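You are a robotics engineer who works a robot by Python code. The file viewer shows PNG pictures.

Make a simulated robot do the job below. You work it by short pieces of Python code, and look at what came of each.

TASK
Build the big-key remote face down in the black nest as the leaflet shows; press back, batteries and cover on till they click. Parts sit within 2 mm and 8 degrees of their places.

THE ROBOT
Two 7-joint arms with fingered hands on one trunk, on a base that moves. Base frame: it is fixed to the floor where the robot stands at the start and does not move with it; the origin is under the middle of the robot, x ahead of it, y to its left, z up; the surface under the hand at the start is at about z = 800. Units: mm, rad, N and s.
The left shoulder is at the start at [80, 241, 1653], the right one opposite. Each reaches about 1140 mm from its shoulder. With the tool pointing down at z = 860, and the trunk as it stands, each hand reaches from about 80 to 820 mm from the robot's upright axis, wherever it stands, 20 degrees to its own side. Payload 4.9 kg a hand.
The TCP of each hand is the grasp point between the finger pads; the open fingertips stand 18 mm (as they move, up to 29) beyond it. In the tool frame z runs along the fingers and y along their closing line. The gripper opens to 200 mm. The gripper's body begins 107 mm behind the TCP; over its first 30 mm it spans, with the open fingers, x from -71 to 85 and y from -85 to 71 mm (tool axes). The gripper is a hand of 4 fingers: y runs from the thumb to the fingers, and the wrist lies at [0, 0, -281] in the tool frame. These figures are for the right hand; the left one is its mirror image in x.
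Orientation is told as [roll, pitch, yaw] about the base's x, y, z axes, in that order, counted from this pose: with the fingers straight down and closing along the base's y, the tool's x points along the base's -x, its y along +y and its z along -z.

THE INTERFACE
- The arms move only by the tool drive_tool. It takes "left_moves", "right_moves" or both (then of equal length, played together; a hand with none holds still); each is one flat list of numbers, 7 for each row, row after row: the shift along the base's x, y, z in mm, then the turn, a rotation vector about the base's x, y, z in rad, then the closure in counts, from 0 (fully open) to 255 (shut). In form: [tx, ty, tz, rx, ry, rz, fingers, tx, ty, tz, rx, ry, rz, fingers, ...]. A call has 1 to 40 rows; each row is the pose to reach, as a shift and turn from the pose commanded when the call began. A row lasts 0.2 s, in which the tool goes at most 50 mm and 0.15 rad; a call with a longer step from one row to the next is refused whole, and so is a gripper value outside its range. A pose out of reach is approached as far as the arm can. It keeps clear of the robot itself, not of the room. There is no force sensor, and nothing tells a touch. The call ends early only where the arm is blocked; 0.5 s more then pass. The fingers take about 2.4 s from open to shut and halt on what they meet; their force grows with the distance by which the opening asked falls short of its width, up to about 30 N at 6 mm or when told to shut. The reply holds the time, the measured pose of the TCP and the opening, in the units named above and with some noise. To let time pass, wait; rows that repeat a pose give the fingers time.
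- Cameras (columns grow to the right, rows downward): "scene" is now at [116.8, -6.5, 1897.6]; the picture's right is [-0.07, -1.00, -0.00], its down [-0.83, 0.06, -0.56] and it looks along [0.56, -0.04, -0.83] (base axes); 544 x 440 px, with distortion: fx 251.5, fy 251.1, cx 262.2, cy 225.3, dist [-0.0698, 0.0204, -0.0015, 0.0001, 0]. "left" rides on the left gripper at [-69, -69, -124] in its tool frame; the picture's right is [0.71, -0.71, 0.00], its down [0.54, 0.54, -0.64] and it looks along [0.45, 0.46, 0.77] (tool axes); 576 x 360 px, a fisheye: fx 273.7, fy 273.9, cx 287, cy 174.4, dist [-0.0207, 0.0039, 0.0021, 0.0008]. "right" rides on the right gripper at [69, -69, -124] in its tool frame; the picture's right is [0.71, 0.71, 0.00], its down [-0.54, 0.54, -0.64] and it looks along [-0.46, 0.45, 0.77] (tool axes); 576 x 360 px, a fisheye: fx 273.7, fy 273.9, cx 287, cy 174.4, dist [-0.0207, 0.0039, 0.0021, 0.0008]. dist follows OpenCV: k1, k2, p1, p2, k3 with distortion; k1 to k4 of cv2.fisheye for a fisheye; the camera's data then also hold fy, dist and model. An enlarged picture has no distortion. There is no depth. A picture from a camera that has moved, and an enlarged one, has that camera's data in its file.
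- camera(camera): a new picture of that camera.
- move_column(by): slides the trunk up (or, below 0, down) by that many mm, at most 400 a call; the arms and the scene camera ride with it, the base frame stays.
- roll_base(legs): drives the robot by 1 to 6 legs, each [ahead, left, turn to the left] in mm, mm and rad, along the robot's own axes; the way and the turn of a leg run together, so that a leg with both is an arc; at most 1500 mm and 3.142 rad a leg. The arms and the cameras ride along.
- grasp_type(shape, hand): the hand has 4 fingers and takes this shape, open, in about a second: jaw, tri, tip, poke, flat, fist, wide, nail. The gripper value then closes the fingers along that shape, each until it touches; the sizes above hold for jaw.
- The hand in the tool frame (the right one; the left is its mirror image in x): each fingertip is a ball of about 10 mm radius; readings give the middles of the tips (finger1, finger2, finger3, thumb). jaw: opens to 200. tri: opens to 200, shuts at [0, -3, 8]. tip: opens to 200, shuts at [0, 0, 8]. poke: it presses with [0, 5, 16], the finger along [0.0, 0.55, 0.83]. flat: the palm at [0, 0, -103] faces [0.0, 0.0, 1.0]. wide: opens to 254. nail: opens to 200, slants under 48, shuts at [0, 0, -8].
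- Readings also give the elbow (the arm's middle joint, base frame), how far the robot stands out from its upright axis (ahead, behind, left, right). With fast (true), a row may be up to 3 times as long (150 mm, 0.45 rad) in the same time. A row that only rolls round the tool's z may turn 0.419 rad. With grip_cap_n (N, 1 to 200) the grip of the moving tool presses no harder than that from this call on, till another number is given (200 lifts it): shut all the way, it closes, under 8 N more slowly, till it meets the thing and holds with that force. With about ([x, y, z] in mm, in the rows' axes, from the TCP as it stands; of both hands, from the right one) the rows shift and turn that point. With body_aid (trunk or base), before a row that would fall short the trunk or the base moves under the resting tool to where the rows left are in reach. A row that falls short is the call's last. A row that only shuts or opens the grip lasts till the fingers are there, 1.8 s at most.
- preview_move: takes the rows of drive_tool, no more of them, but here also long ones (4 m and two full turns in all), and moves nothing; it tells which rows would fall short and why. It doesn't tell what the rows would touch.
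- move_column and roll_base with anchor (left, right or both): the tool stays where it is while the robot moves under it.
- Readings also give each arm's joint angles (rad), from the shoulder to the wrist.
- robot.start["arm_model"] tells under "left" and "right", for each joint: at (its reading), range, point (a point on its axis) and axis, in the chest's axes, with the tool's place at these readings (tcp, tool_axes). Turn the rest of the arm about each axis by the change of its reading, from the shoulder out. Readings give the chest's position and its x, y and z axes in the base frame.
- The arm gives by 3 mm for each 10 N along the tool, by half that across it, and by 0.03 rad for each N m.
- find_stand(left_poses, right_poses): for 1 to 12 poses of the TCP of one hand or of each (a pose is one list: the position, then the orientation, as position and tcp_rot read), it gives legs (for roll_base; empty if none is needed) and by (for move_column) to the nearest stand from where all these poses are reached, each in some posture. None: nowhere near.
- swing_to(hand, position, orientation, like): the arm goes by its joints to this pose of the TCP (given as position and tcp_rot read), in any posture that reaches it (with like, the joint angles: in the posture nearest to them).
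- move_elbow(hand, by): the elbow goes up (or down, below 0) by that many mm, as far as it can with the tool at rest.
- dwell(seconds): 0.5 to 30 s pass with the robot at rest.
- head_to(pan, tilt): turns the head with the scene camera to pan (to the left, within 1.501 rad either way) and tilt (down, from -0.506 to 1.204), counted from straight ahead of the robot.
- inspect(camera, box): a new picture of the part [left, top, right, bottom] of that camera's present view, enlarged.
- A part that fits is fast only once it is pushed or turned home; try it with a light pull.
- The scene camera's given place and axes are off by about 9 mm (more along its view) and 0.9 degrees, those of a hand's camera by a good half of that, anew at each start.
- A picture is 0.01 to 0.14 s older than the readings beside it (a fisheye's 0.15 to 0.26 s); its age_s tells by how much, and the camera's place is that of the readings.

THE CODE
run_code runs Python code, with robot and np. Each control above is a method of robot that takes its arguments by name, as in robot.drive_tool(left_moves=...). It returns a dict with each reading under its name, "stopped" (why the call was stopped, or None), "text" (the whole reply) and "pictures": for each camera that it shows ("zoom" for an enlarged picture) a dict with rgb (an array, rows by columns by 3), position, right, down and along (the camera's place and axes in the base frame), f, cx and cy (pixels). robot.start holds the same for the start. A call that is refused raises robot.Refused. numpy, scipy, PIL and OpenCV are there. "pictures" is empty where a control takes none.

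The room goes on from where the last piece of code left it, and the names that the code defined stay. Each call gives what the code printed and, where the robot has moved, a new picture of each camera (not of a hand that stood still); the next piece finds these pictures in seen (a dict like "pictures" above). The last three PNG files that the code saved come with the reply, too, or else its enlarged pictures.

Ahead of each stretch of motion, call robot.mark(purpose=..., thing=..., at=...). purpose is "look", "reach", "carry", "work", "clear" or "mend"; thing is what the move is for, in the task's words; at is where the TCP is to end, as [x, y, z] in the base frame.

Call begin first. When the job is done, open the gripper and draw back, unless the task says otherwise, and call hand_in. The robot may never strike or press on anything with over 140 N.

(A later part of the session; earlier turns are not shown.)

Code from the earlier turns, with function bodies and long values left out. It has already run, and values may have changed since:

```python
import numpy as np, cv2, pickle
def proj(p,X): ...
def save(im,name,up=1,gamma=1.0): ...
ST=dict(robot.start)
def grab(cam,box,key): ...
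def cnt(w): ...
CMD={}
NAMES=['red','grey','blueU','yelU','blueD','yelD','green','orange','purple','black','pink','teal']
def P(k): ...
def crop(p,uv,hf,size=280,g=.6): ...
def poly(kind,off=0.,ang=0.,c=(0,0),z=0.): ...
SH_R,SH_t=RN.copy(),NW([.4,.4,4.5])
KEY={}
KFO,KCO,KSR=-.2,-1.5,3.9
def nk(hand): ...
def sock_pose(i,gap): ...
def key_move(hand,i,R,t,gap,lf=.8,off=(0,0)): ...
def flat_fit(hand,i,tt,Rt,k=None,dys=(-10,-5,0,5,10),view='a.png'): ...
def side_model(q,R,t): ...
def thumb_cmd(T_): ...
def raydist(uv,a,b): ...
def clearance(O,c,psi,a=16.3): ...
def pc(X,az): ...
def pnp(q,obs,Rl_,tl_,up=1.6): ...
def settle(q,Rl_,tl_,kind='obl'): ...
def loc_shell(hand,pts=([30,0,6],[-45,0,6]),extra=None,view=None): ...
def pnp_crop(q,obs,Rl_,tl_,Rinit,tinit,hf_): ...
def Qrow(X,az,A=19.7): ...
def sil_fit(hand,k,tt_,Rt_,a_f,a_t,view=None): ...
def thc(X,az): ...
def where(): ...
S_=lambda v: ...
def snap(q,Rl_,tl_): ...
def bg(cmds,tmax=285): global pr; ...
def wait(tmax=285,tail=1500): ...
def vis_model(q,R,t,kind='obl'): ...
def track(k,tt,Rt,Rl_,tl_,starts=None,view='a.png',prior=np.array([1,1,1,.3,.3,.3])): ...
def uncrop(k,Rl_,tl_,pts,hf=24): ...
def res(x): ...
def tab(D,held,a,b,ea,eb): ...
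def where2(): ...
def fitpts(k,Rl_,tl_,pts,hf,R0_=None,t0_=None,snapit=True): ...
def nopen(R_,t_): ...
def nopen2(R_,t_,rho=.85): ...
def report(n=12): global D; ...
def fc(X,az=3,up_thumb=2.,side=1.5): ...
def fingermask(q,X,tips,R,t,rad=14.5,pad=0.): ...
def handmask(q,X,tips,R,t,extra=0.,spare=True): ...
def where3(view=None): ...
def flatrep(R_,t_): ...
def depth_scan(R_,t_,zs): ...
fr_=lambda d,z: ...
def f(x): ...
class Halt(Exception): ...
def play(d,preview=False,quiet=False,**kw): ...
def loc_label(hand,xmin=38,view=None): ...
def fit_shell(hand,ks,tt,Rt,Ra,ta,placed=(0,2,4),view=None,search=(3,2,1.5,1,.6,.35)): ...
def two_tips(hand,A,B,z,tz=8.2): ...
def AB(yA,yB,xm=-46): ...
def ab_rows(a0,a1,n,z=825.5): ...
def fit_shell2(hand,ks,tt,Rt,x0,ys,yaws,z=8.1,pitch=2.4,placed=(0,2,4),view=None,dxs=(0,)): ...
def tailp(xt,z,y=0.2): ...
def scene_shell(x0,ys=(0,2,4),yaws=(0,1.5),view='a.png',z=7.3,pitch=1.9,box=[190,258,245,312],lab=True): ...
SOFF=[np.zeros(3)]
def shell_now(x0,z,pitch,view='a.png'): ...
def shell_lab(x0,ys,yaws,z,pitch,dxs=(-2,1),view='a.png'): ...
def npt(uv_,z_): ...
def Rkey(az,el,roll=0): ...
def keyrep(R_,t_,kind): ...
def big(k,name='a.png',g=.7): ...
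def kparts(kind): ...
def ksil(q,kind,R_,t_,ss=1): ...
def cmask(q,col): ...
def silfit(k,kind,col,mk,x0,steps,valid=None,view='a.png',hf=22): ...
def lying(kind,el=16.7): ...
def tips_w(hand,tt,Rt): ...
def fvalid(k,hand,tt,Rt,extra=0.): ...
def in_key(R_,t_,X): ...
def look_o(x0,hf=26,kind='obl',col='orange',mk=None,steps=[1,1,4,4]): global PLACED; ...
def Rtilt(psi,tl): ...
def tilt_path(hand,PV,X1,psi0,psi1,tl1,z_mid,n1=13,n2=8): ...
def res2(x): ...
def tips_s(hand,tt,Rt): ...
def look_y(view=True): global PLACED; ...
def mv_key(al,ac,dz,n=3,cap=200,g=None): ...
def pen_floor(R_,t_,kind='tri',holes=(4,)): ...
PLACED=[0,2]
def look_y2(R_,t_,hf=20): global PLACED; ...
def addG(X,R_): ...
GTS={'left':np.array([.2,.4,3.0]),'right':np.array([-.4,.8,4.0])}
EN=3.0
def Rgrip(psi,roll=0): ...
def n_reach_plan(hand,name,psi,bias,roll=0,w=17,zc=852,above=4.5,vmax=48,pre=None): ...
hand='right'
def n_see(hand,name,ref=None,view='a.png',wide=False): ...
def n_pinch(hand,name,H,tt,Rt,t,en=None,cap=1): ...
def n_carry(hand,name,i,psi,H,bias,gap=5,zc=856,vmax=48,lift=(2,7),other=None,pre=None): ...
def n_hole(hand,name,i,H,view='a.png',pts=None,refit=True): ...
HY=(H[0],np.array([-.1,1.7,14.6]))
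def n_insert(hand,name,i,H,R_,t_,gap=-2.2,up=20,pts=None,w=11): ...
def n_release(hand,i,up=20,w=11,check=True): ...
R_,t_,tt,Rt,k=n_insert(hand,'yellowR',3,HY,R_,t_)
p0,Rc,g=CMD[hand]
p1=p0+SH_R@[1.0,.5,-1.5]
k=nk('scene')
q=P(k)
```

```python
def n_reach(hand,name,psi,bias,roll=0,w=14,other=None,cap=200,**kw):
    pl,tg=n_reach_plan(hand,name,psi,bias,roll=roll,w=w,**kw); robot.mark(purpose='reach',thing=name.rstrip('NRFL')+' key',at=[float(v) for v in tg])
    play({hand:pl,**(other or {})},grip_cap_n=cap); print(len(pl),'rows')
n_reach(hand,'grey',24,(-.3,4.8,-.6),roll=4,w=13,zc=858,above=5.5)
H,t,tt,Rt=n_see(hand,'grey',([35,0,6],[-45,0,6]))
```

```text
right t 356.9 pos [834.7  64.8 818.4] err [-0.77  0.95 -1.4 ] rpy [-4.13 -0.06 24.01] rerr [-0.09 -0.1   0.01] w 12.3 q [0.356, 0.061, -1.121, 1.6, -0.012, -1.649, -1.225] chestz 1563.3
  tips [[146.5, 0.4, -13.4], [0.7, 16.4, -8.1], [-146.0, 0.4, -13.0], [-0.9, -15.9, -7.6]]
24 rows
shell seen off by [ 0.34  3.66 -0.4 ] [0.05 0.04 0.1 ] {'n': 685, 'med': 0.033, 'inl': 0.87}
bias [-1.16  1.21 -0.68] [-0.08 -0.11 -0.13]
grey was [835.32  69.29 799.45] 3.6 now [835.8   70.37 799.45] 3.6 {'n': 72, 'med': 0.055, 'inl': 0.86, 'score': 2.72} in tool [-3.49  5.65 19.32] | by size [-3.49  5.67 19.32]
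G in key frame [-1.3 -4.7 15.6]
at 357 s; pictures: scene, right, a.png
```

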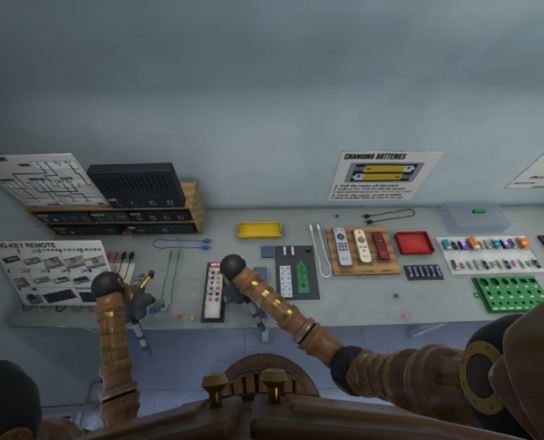

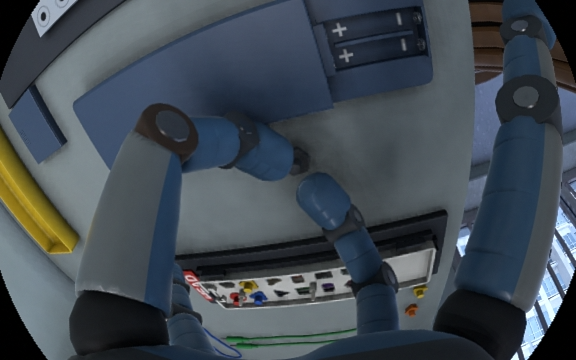

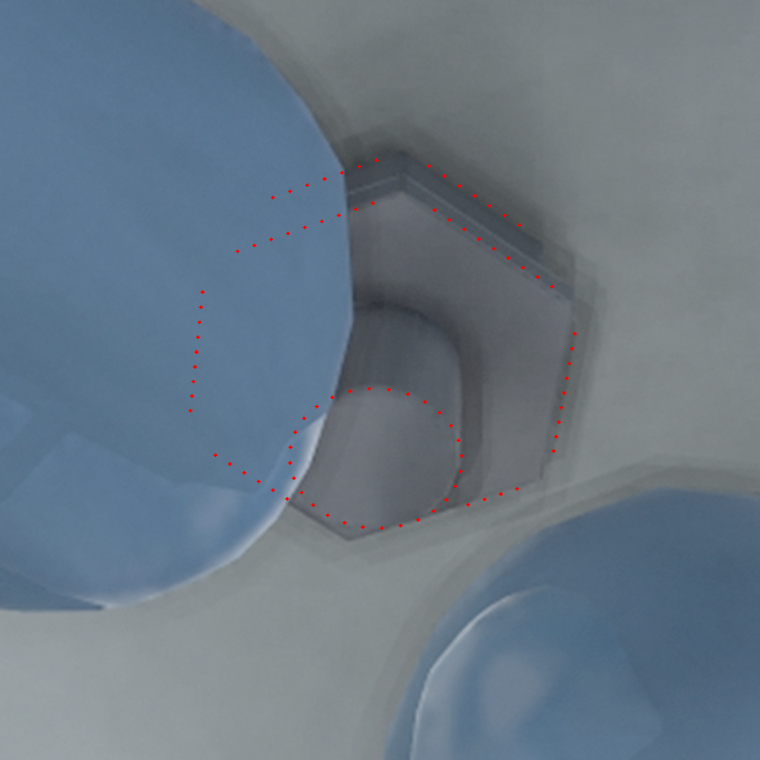

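```python
def n_pinch(hand,name,H,tt,Rt,t,en=None,cap=1):
    en=EN if en is None else en
    p0,Rc,g=CMD[hand]; d=t+[0,0,13.2-en]-(tt+Rt@GTS[hand]); tg=p0+d; print('centring by',d); lat=np.r_[d[:2],0]; big_=np.linalg.norm(lat)>3
    robot.mark(purpose='reach',thing=name.rstrip('NRFL')+' key',at=[float(v) for v in tg])
    play({hand:([(p0+lat*.7+[0,0,d[2]*.1],Rc,g)] if big_ else [])+[(p0+lat+[0,0,d[2]*.45],Rc,g),(p0+lat+[0,0,d[2]*.92],Rc,g),(tg,Rc,g),(tg,Rc,255)]},grip_cap_n=cap)
H0=H
n_pinch(hand,'grey',H,tt,Rt,t,en=3.1)
H,t,tt,Rt=n_see(hand,'grey',([35,0,6],[-45,0,6]))
```

```text
centring by [ 1.33  4.67 -5.52]
right t 358.9 pos [836.   70.5 813.5] err [-0.8   1.97 -0.77] rpy [-4.01 -0.06 24.01] rerr [ 0.01 -0.06  0.01] w 1.1 q [0.386, 0.094, -1.19, 1.578, 0.021, -1.637, -1.183] chestz 1563.1
  tips [[144.2, -0.2, -11.3], [0.2, 9.8, -8.2], [-142.8, -0.8, -11.2], [-0.3, -10.2, -8.0]]
shell seen off by [-1.22 -0.05 -0.48] [0.05 0.08 0.19] {'n': 664, 'med': 0.029, 'inl': 0.87}
bias [-0.87  2.12 -0.16] [-0.04 -0.14 -0.18]
grey was [835.8   70.37 799.45] 3.6 now [835.26  70.71 799.45] 3.6 {'n': 46, 'med': 0.054, 'inl': 0.83, 'score': 2.84} in tool [ 0.61  1.37 14.6 ] | by size [ 0.9   0.98 13.82]
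G in key frame [ 0.8  0.6 10.6]
at 359 s; pictures: scene, right, a.png
```

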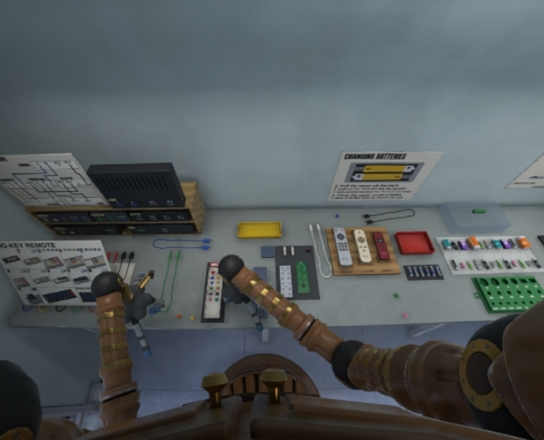

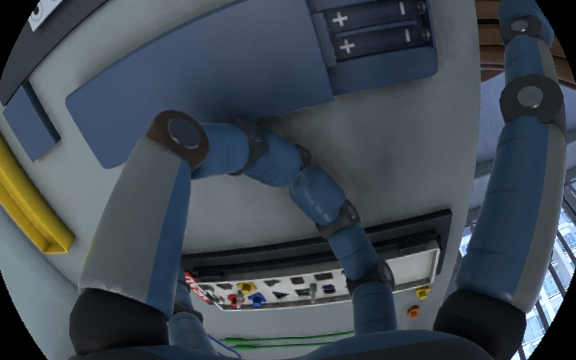

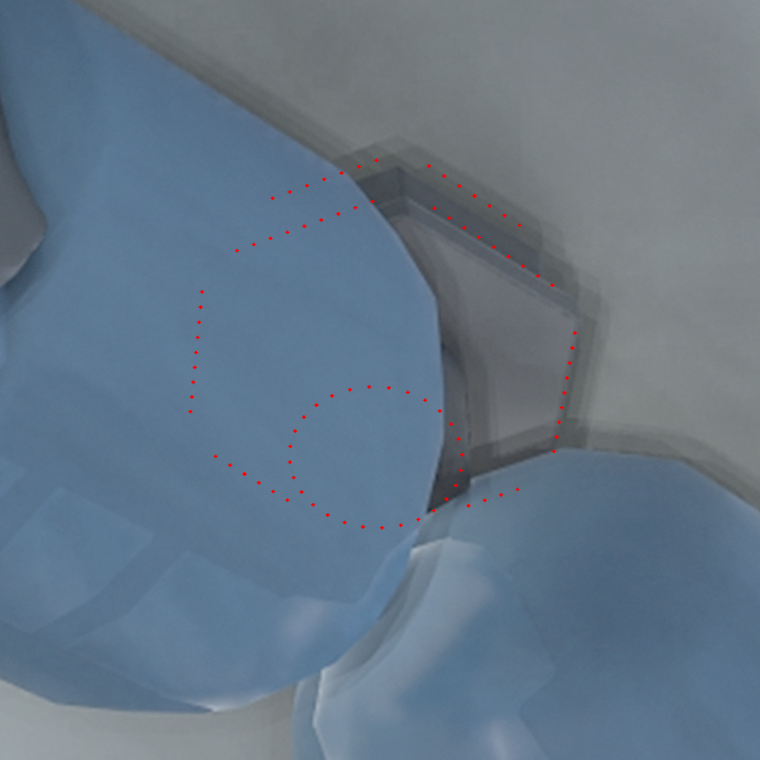

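```python
GTS['right']=np.array([-.3,1.5,4.0])
HG=(H[0],np.array([.1,1.9,14.6])); kA=nk(hand); grab(hand,[250,115,340,205],kA)
n_carry(hand,'grey',1,-40,HG,(-.3,3.5,-.6),vmax=30)
R_,t_,tt,Rt,k=n_hole(hand,'grey',1,HG)
```

```text
to [941.41 168.81 836.24] [ -4.     0.   -43.05]
right t 362.4 pos [941.7 169.1 835.5] err [ 0.29  0.29 -0.74] rpy [ -4.01  -0.11 -43.26] rerr [-0.09 -0.08 -0.21] w 0.7 q [-0.243, 0.503, -0.78, 1.124, 0.351, -1.567, 0.119] chestz 1562.2
  tips [[143.2, 0.6, -12.3], [-0.4, 10.0, -6.7], [-141.9, 0.4, -9.0], [-0.3, -10.2, -8.0]]
17 rows
shell seen off by [ 0.56  1.11 -1.07] [ 0.05 -0.19  0.09] {'n': 544, 'med': 0.056, 'inl': 0.93}
bias [-0.8   2.46  0.04] [-0.16  0.09 -0.3 ]
as gripped key vs hole: xyz [-0.46 -1.11  5.64] yaw -0.3 lean [0.1  0.03]
at 362 s; pictures: scene, right, a.png
```

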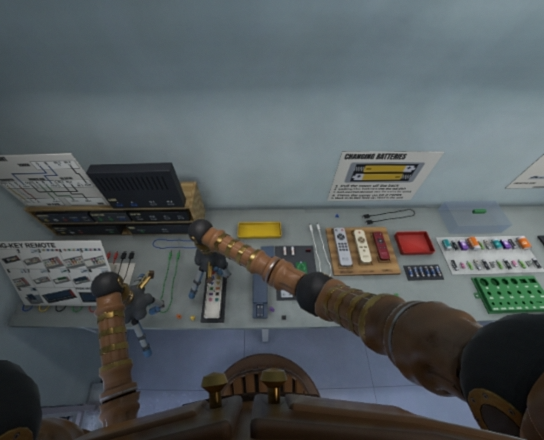

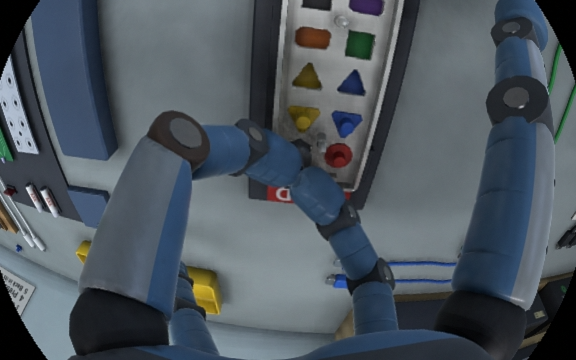

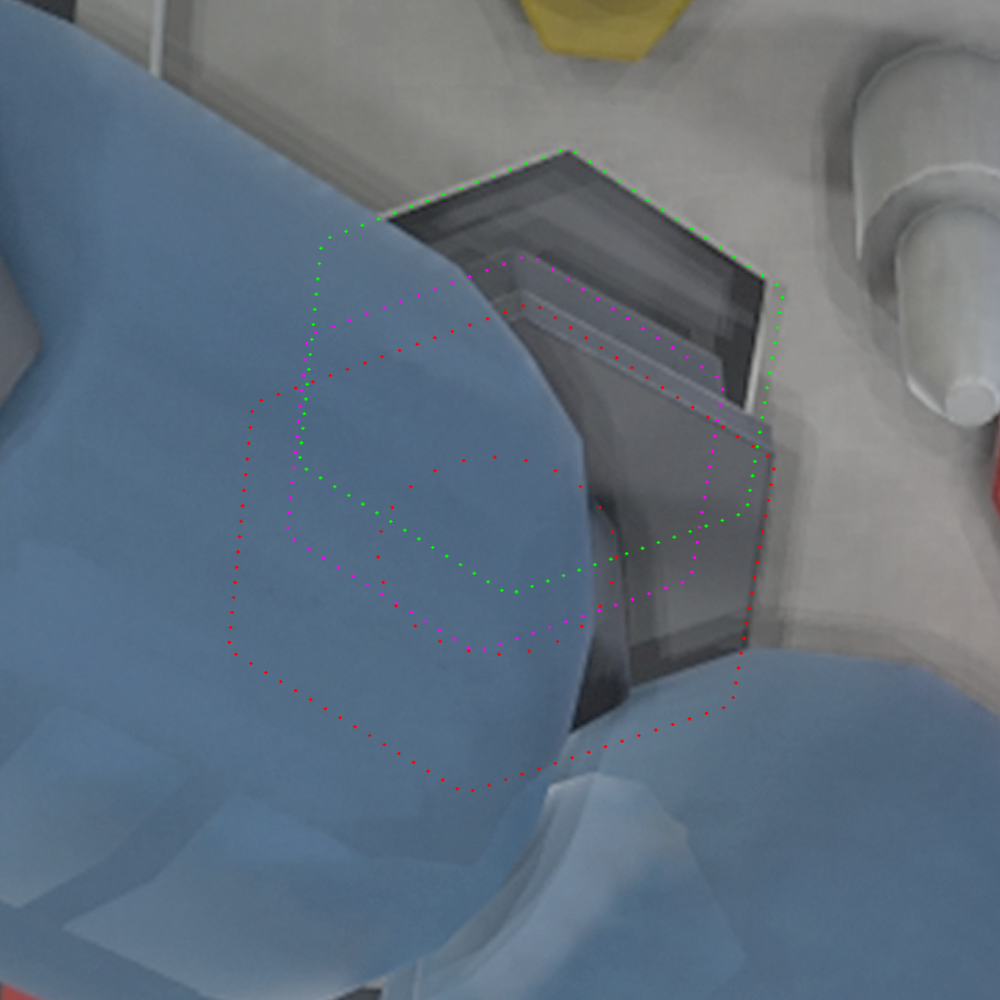

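```python
R_,t_,tt,Rt,k=n_insert(hand,'grey',1,HG,R_,t_,gap=-2.7)
```

```text
shell seen off by [ 0.49 -0.09 -0.02] [ 0.13 -0.04  0.07] {'n': 521, 'med': 0.054, 'inl': 0.91}
bias [-1.35  3.01 -0.24] [-0.27 -0.01 -0.07]
as gripped key vs hole: xyz [-0.55  0.49  0.72] yaw 0.2 lean [-0.    0.13]
shell seen off by [-0.17 -0.51 -0.66] [ 0.02 -0.11  0.02] {'n': 493, 'med': 0.048, 'inl': 0.88}
bias [-1.18  3.42  0.08] [-0.17  0.03 -0.04]
as gripped key vs hole: xyz [ 0.14  0.45 -2.37] yaw 0.3 lean [0.04 0.03]
at 365 s; pictures: scene, right, a.png, b.png
```

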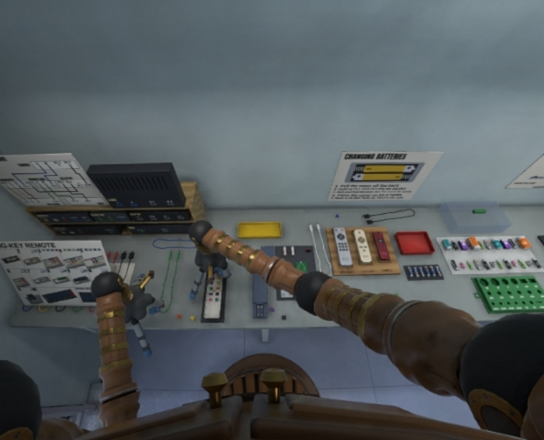

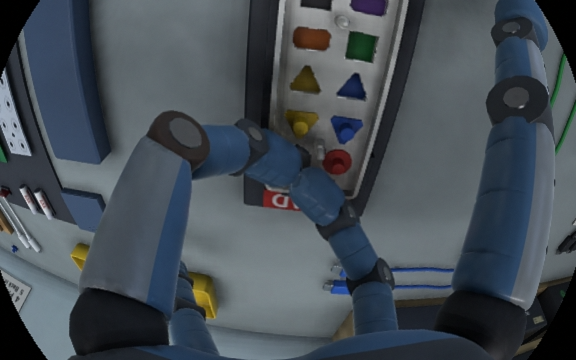

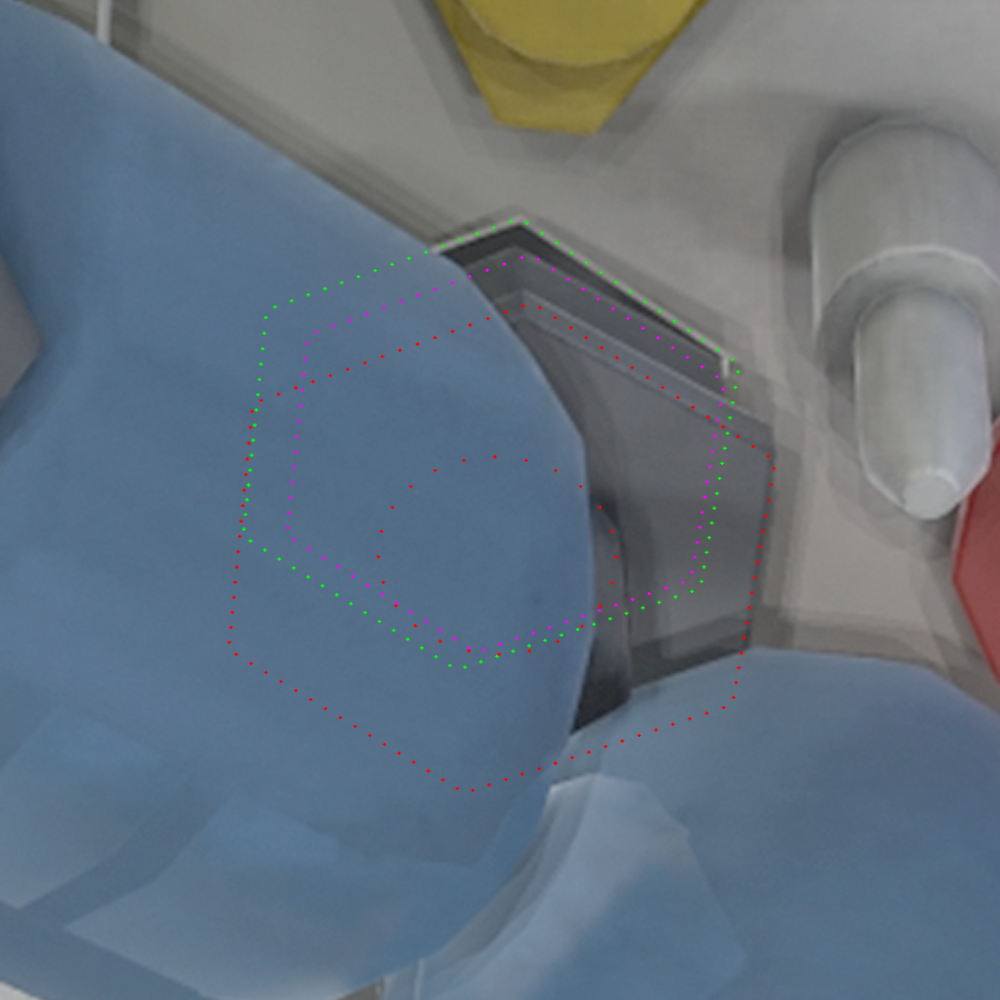

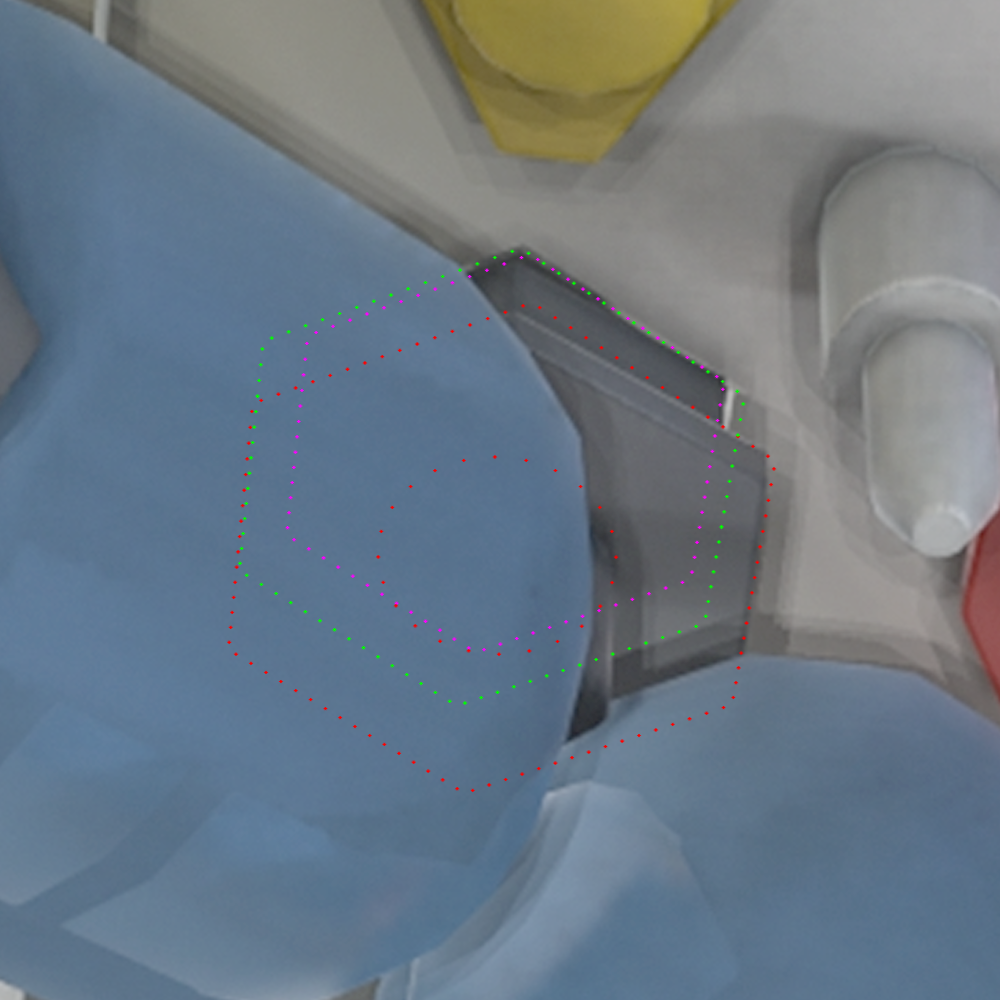

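```python
q=P(k); R0k,t0k=Rt@HG[0],tt+Rt@HG[1]
uv=proj(q,t0k+[0,0,3])[0]; hf=17*q['f']/((t0k-q['position'])@q['along']); s=1000/(2*hf)
im=crop(q,uv,hf,1000,.5); save(cv2.convertScaleAbs(im,alpha=2.0,beta=-130),'a.png')
V=poly('hex',KFO,z=6.4); print(np.round((proj(q,t0k+V@R0k.T)-uv)*s+499.5)); print(np.round(V,1)); print(ST['right_fingertips'])
```

```text
[[464. 793.]
 [732. 704.]
 [775. 460.]
 [532. 302.]
 [252. 403.]
 [228. 649.]]
[[ 4.9  8.5  6.4]
 [-4.9  8.5  6.4]
 [-9.8 -0.   6.4]
 [-4.9 -8.5  6.4]
 [ 4.9 -8.5  6.4]
 [ 9.8 -0.   6.4]]
[[143.2, 0.6, -12.3], [-0.1, 9.3, -8.4], [-141.9, 0.4, -9.0], [-0.3, -10.2, -8.0]]
at 365 s; pictures: a.png
```

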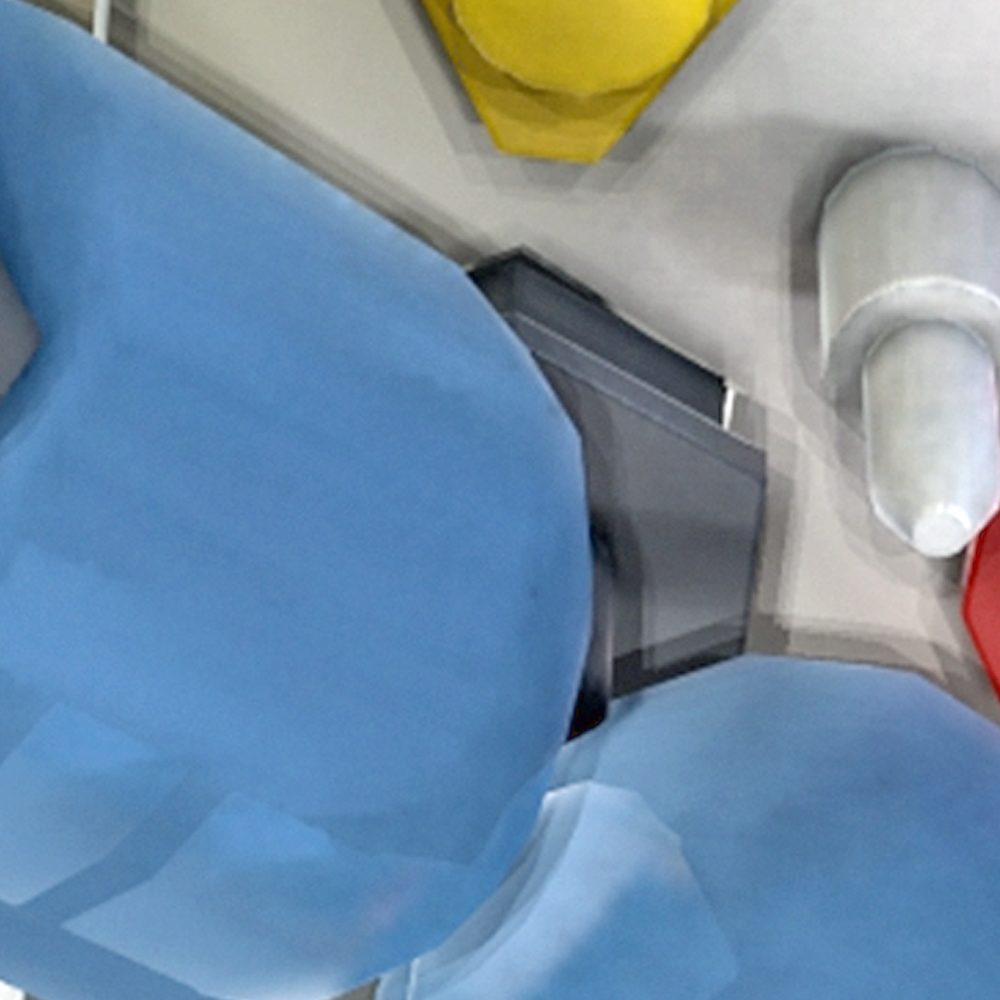

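```python
p0,Rc,g=CMD[hand]; p1=p0+SH_R@[1.0,-.95,0]
play({hand:[(p0+(p1-p0)*.6,Rc,255),(p1,Rc,255),(p1,Rc,255)]},grip_cap_n=1)
R_,t_,tt,Rt,k=n_hole(hand,'grey',1,HG); q=P(k); t0k=t_
uv=proj(q,t0k+[0,0,3])[0]; hf=17*q['f']/((t0k-q['position'])@q['along']); save(cv2.convertScaleAbs(crop(q,uv,hf,1000,.5),alpha=2.0,beta=-130),'b.png')
```

```text
right t 365.6 pos [943.1 168.3 827. ] err [-0.3  -0.07 -1.18] rpy [ -4.07  -0.11 -42.74] rerr [-0.13 -0.04  0.01] w 0.8 q [-0.25, 0.508, -0.78, 1.096, 0.354, -1.546, 0.106] chestz 1562.1
  tips [[143.2, 0.6, -12.3], [-0.1, 9.3, -8.4], [-141.9, 0.4, -9.0], [-0.3, -10.2, -8.0]]
shell seen off by [ 0.55 -0.35 -0.08] [ 0.1  -0.07  0.04] {'n': 509, 'med': 0.05, 'inl': 0.9}
bias [-2.15  3.8  -0.43] [-0.24  0.01  0.  ]
as gripped key vs hole: xyz [ 0.14 -0.19 -2.88] yaw 0.3 lean [0.02 0.1 ]
at 366 s; pictures: scene, a.png, b.png
```

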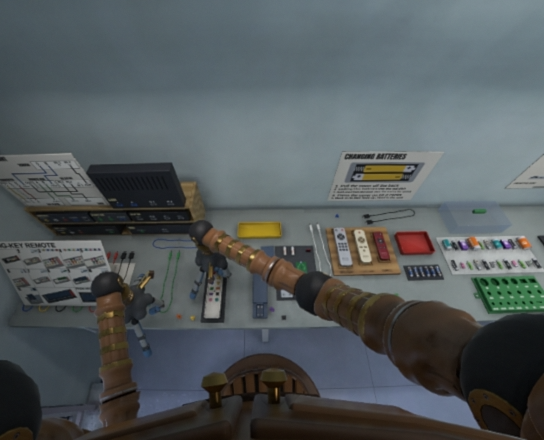

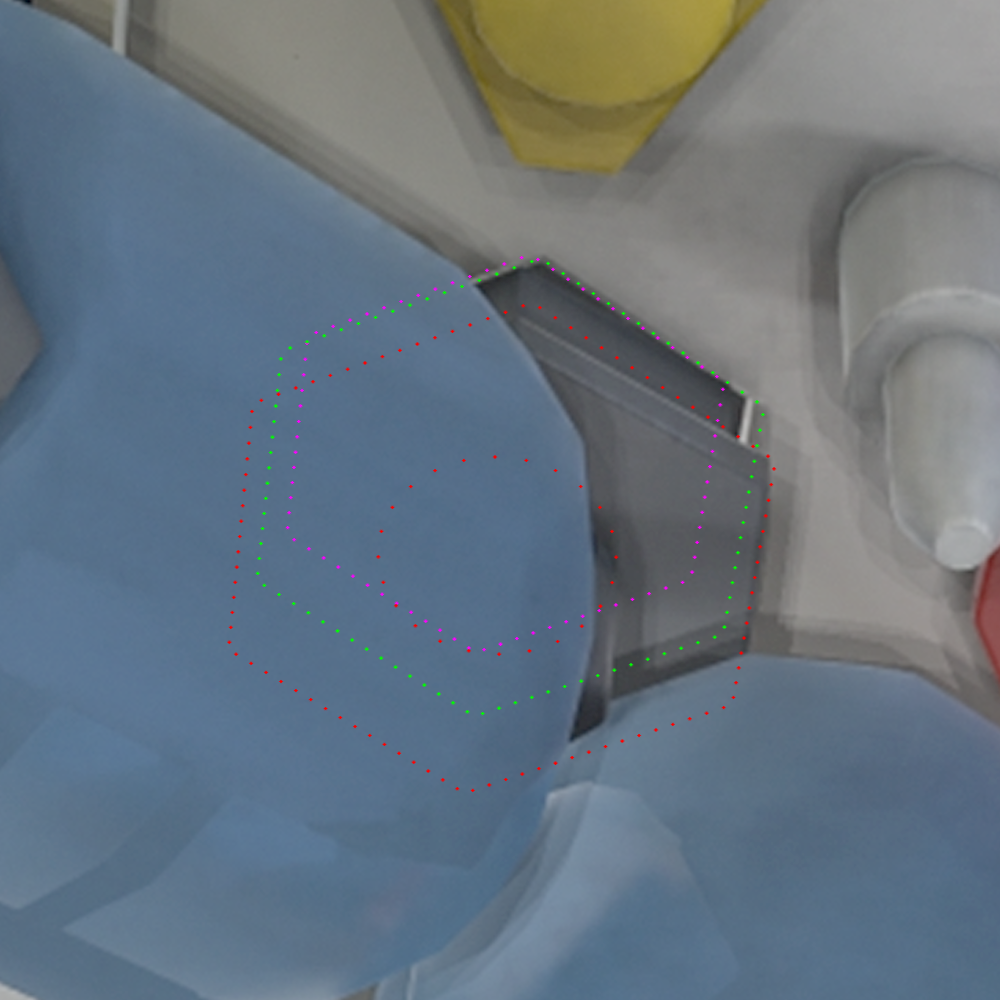

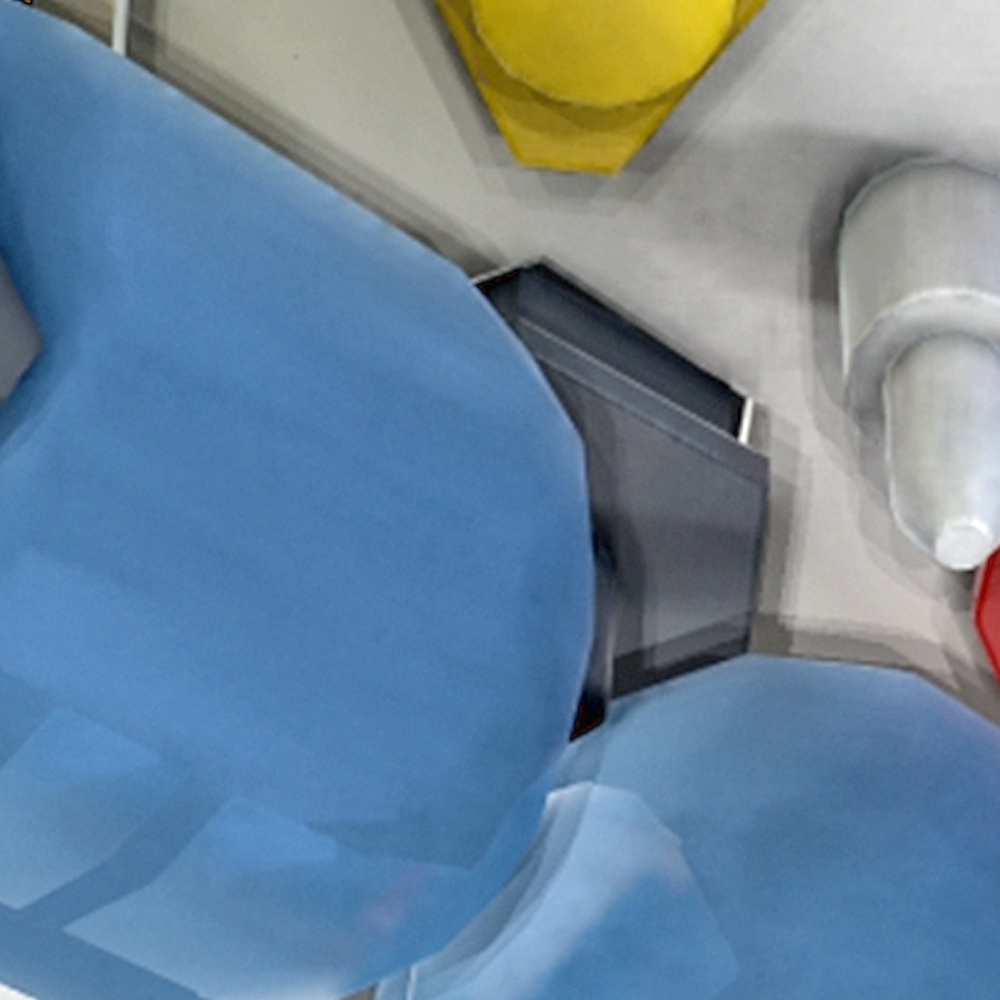

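```python
import inspect as _ins
R_,t_,tt,Rt,k=n_hole('right','grey',1,HG,view='a.png')
z=robot.camera(camera='scene'); save(z['pictures']['scene']['rgb'],'b.png') if False else None
import types
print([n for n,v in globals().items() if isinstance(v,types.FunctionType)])
```

```text
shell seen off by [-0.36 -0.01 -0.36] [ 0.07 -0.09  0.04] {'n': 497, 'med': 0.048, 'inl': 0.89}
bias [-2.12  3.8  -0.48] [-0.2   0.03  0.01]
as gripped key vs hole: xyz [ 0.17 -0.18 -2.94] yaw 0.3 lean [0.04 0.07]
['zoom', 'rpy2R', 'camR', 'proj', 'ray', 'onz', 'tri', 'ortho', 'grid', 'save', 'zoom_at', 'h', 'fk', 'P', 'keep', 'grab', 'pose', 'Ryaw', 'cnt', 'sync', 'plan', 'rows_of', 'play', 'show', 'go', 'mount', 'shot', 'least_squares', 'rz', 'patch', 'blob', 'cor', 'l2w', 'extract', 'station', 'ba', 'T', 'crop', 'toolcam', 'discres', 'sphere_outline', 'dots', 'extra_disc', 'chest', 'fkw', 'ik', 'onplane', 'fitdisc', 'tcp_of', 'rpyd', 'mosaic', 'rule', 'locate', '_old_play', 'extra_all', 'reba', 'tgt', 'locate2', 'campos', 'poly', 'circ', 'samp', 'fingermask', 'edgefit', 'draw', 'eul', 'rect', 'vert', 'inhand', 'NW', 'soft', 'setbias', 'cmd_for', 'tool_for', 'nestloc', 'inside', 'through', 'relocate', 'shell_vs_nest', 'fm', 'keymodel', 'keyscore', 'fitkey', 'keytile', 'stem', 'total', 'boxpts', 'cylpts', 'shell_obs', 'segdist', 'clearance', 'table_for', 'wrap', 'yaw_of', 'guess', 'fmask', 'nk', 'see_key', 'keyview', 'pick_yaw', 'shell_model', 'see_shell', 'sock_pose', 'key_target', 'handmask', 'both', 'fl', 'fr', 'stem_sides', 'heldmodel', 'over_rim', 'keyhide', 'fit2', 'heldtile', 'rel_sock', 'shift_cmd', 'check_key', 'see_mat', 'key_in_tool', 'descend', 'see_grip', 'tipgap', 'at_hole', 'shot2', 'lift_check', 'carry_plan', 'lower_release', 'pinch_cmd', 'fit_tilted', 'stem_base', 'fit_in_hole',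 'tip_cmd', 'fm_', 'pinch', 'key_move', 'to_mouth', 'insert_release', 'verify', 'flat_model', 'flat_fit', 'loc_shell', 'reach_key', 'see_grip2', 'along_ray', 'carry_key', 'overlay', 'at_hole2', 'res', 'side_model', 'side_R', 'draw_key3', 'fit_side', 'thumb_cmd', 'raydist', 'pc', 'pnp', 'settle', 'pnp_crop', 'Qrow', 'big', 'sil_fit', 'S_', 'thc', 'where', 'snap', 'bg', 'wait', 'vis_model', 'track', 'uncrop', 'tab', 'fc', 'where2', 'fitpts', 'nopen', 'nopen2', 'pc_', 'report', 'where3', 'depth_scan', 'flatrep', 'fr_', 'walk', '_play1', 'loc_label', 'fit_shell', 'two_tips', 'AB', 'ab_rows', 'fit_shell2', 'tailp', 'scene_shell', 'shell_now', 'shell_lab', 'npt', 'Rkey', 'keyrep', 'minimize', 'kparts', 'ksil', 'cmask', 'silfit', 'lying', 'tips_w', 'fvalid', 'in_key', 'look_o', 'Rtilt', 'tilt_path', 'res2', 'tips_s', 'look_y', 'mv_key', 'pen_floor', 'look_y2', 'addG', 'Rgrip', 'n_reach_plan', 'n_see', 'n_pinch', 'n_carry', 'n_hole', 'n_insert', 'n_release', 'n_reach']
at 366 s; pictures: a.png
```

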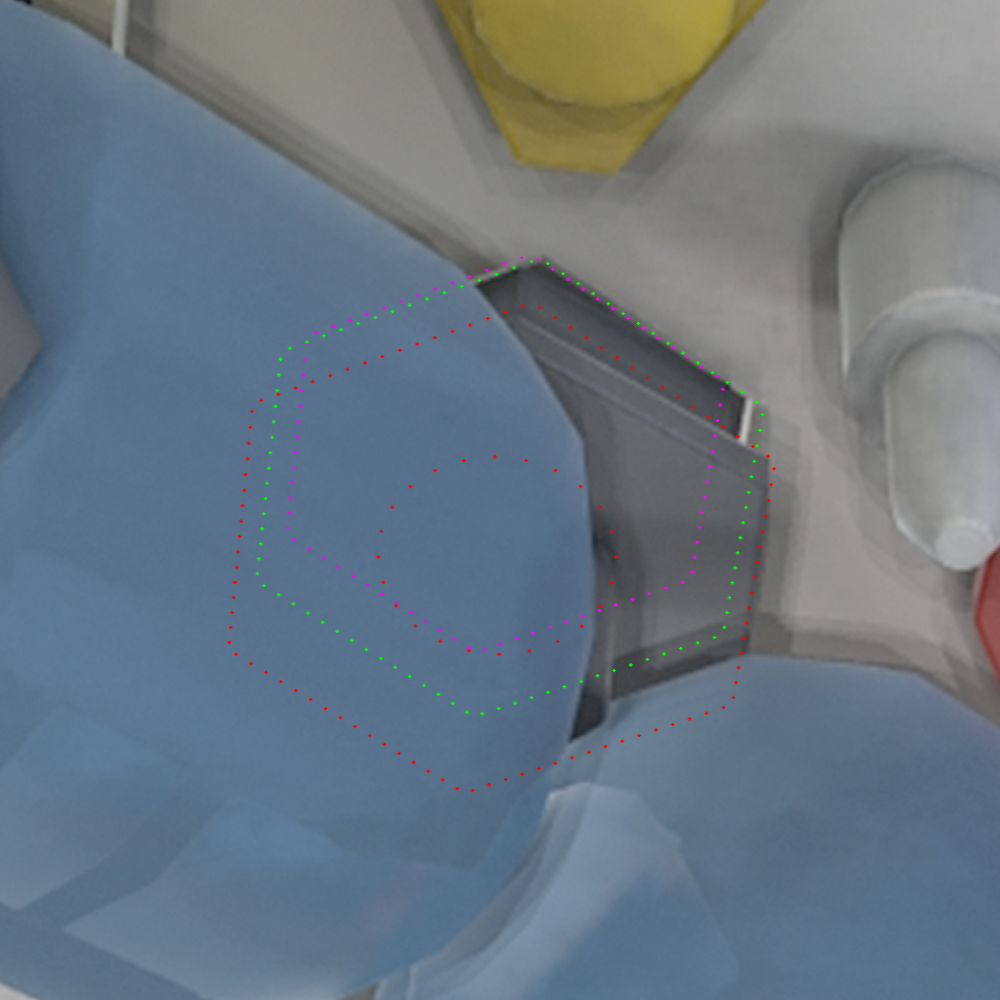

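```python
p0,Rc,g=CMD['right']; d=np.array([0.55,-0.45,0]); tg=p0+d+[0,0,-0.6]
robot.mark(purpose='carry',thing='grey key',at=[float(v) for v in tg])
play({'right':[(p0+d,Rc,255),(tg,Rc,255)]},grip_cap_n=1,quiet=True)
R_,t_,tt,Rt,k=n_hole('right','grey',1,HG,view='a.png')
```

```text
shell seen off by [-0.77  0.47 -1.19] [ 0.05 -0.05 -0.27] {'n': 497, 'med': 0.05, 'inl': 0.89}
bias [-1.93  3.89  0.09] [-0.18  0.06  0.24]
as gripped key vs hole: xyz [ 0.92 -0.49 -2.96] yaw 0.5 lean [0.07 0.04]
at 366 s; pictures: scene, a.png
```

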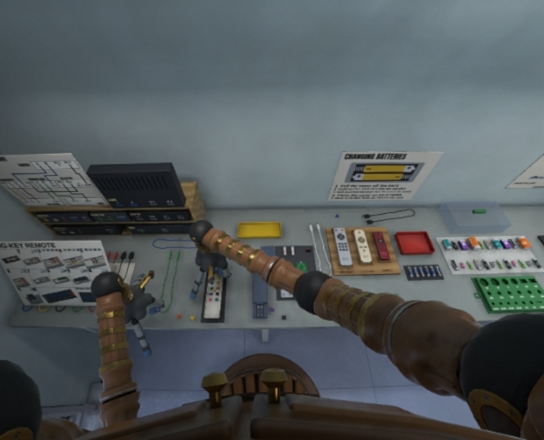

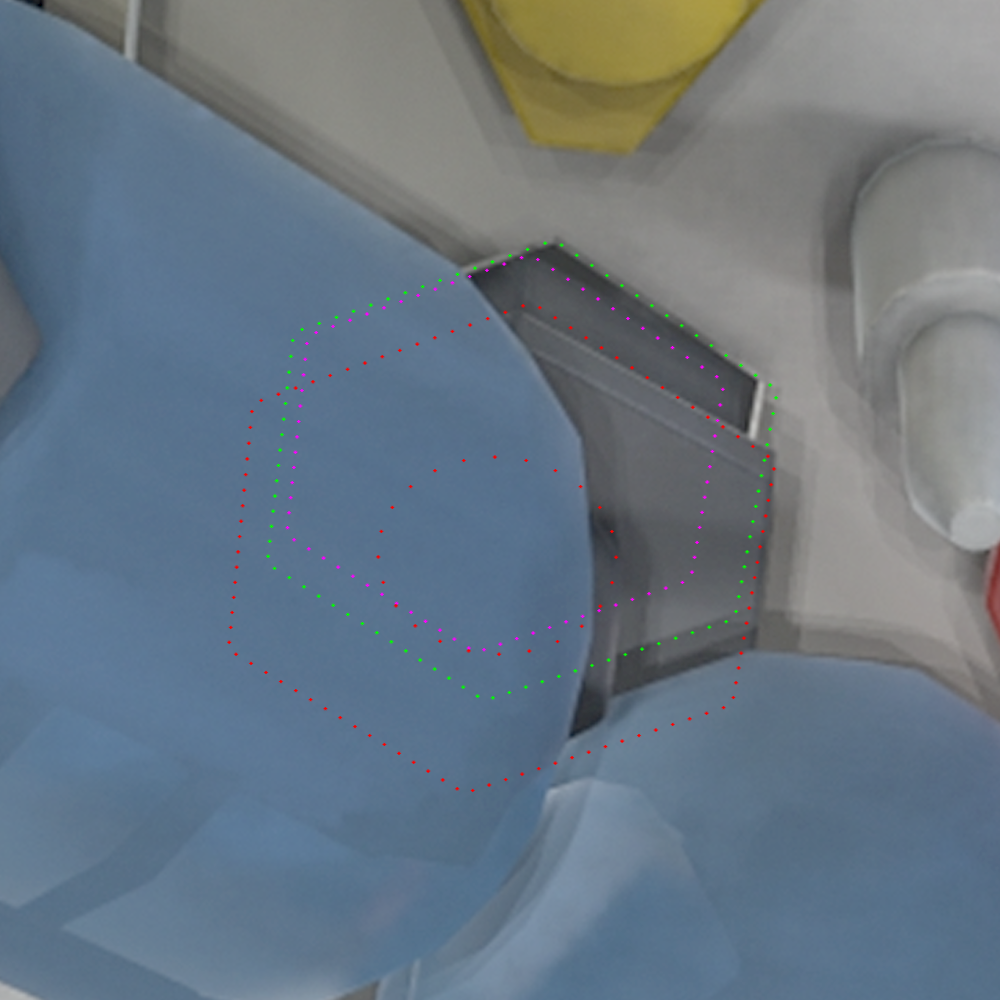

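```python
n_release('right',1)
```

```text
shell seen off by [-0.82  0.6   0.31] [-0.01 -0.08 -0.17] {'n': 564, 'med': 0.055, 'inl': 0.96}
bias [-1.67  3.98 -0.54] [-0.16 -0.01  0.18]
grey {'n': 210, 'med': 0.028, 'inl': 0.92} key vs hole: xyz [ 0.3  -0.03 -5.  ] yaw 0.1 lean [0. 0.]
grey {'n': 205, 'med': 0.027, 'inl': 0.94} key vs hole: xyz [ 0.31 -0.03 -5.  ] yaw 0.0 lean [0. 0.]
at 369 s; pictures: scene, right, c.png
```

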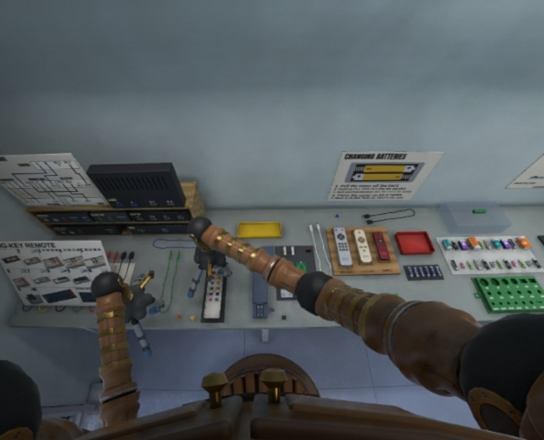

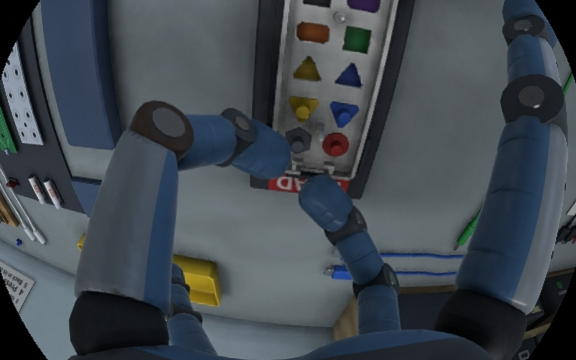

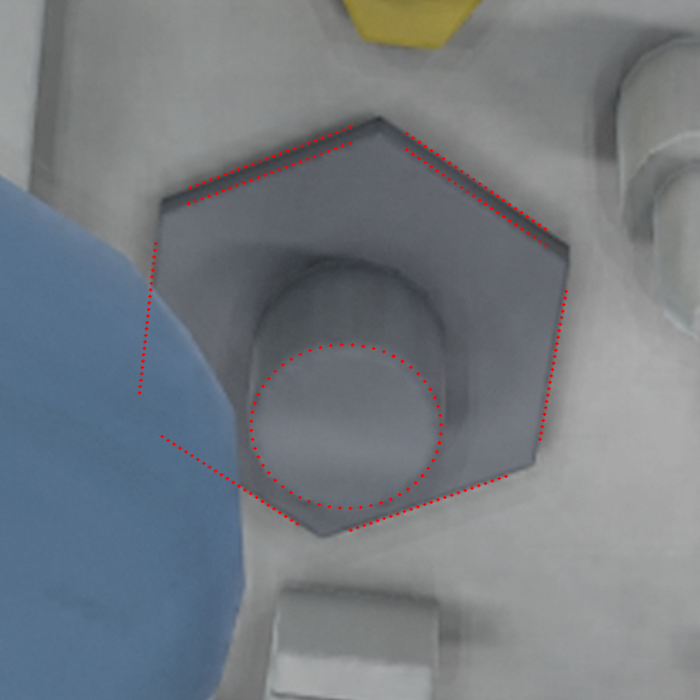

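```python
def topmap(xr,yr,z=800,s=2.0,half=None,name='a.png',step=50):
    c=np.array([np.mean(xr),np.mean(yr),z]); k=nk('scene'); p0=robot.camera(camera='scene')['pictures']['scene']
    C=np.array([[x,y,z] for x in xr for y in yr]); uv=proj(p0,C); lo=np.maximum(uv.min(0)-6,0); hi=np.minimum(uv.max(0)+6,[544,440])
    grab('scene',[lo[0],lo[1],hi[0],hi[1]],k); q=P(k)
    xs=np.arange(xr[1],xr[0],-1/s); ys=np.arange(yr[1],yr[0],-1/s); X,Y=np.meshgrid(xs,ys,indexing='ij')
    W=np.stack([X.ravel(),Y.ravel(),np.full(X.size,z)],1)+SOFF[0]; uv=proj(q,W).reshape(*X.shape,2).astype(np.float32)
    im=cv2.remap(q['rgb'],uv[...,0],uv[...,1],cv2.INTER_CUBIC); im=(255*(im/255.)**.7).astype(np.uint8); im=np.ascontiguousarray(im)
    for x in range(int(np.ceil(xr[0]/step)*step),int(xr[1]),step):
        r_=int((xr[1]-x)*s); cv2.line(im,(0,r_),(14,r_),(255,0,0),1); cv2.putText(im,str(x),(16,r_+4),0,.42,(255,0,0),1)
        for y in range(int(np.ceil(yr[0]/step)*step),int(yr[1]),step): cv2.circle(im,(int((yr[1]-y)*s),r_),1,(255,0,0),-1)
    for y in range(int(np.ceil(yr[0]/step)*step),int(yr[1]),step):
        c_=int((yr[1]-y)*s); cv2.putText(im,str(y),(c_-16,12),0,.42,(255,0,0),1)
    save(im,name); return k
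topmap((640,1260),(-800,-200),s=1.7,name='a.png'); topmap((660,1160),(100,620),s=2,name='b.png'); topmap((660,1180),(-320,120),s=2,name='c.png')
```

```text
at 369 s; pictures: a.png, b.png, c.png
```

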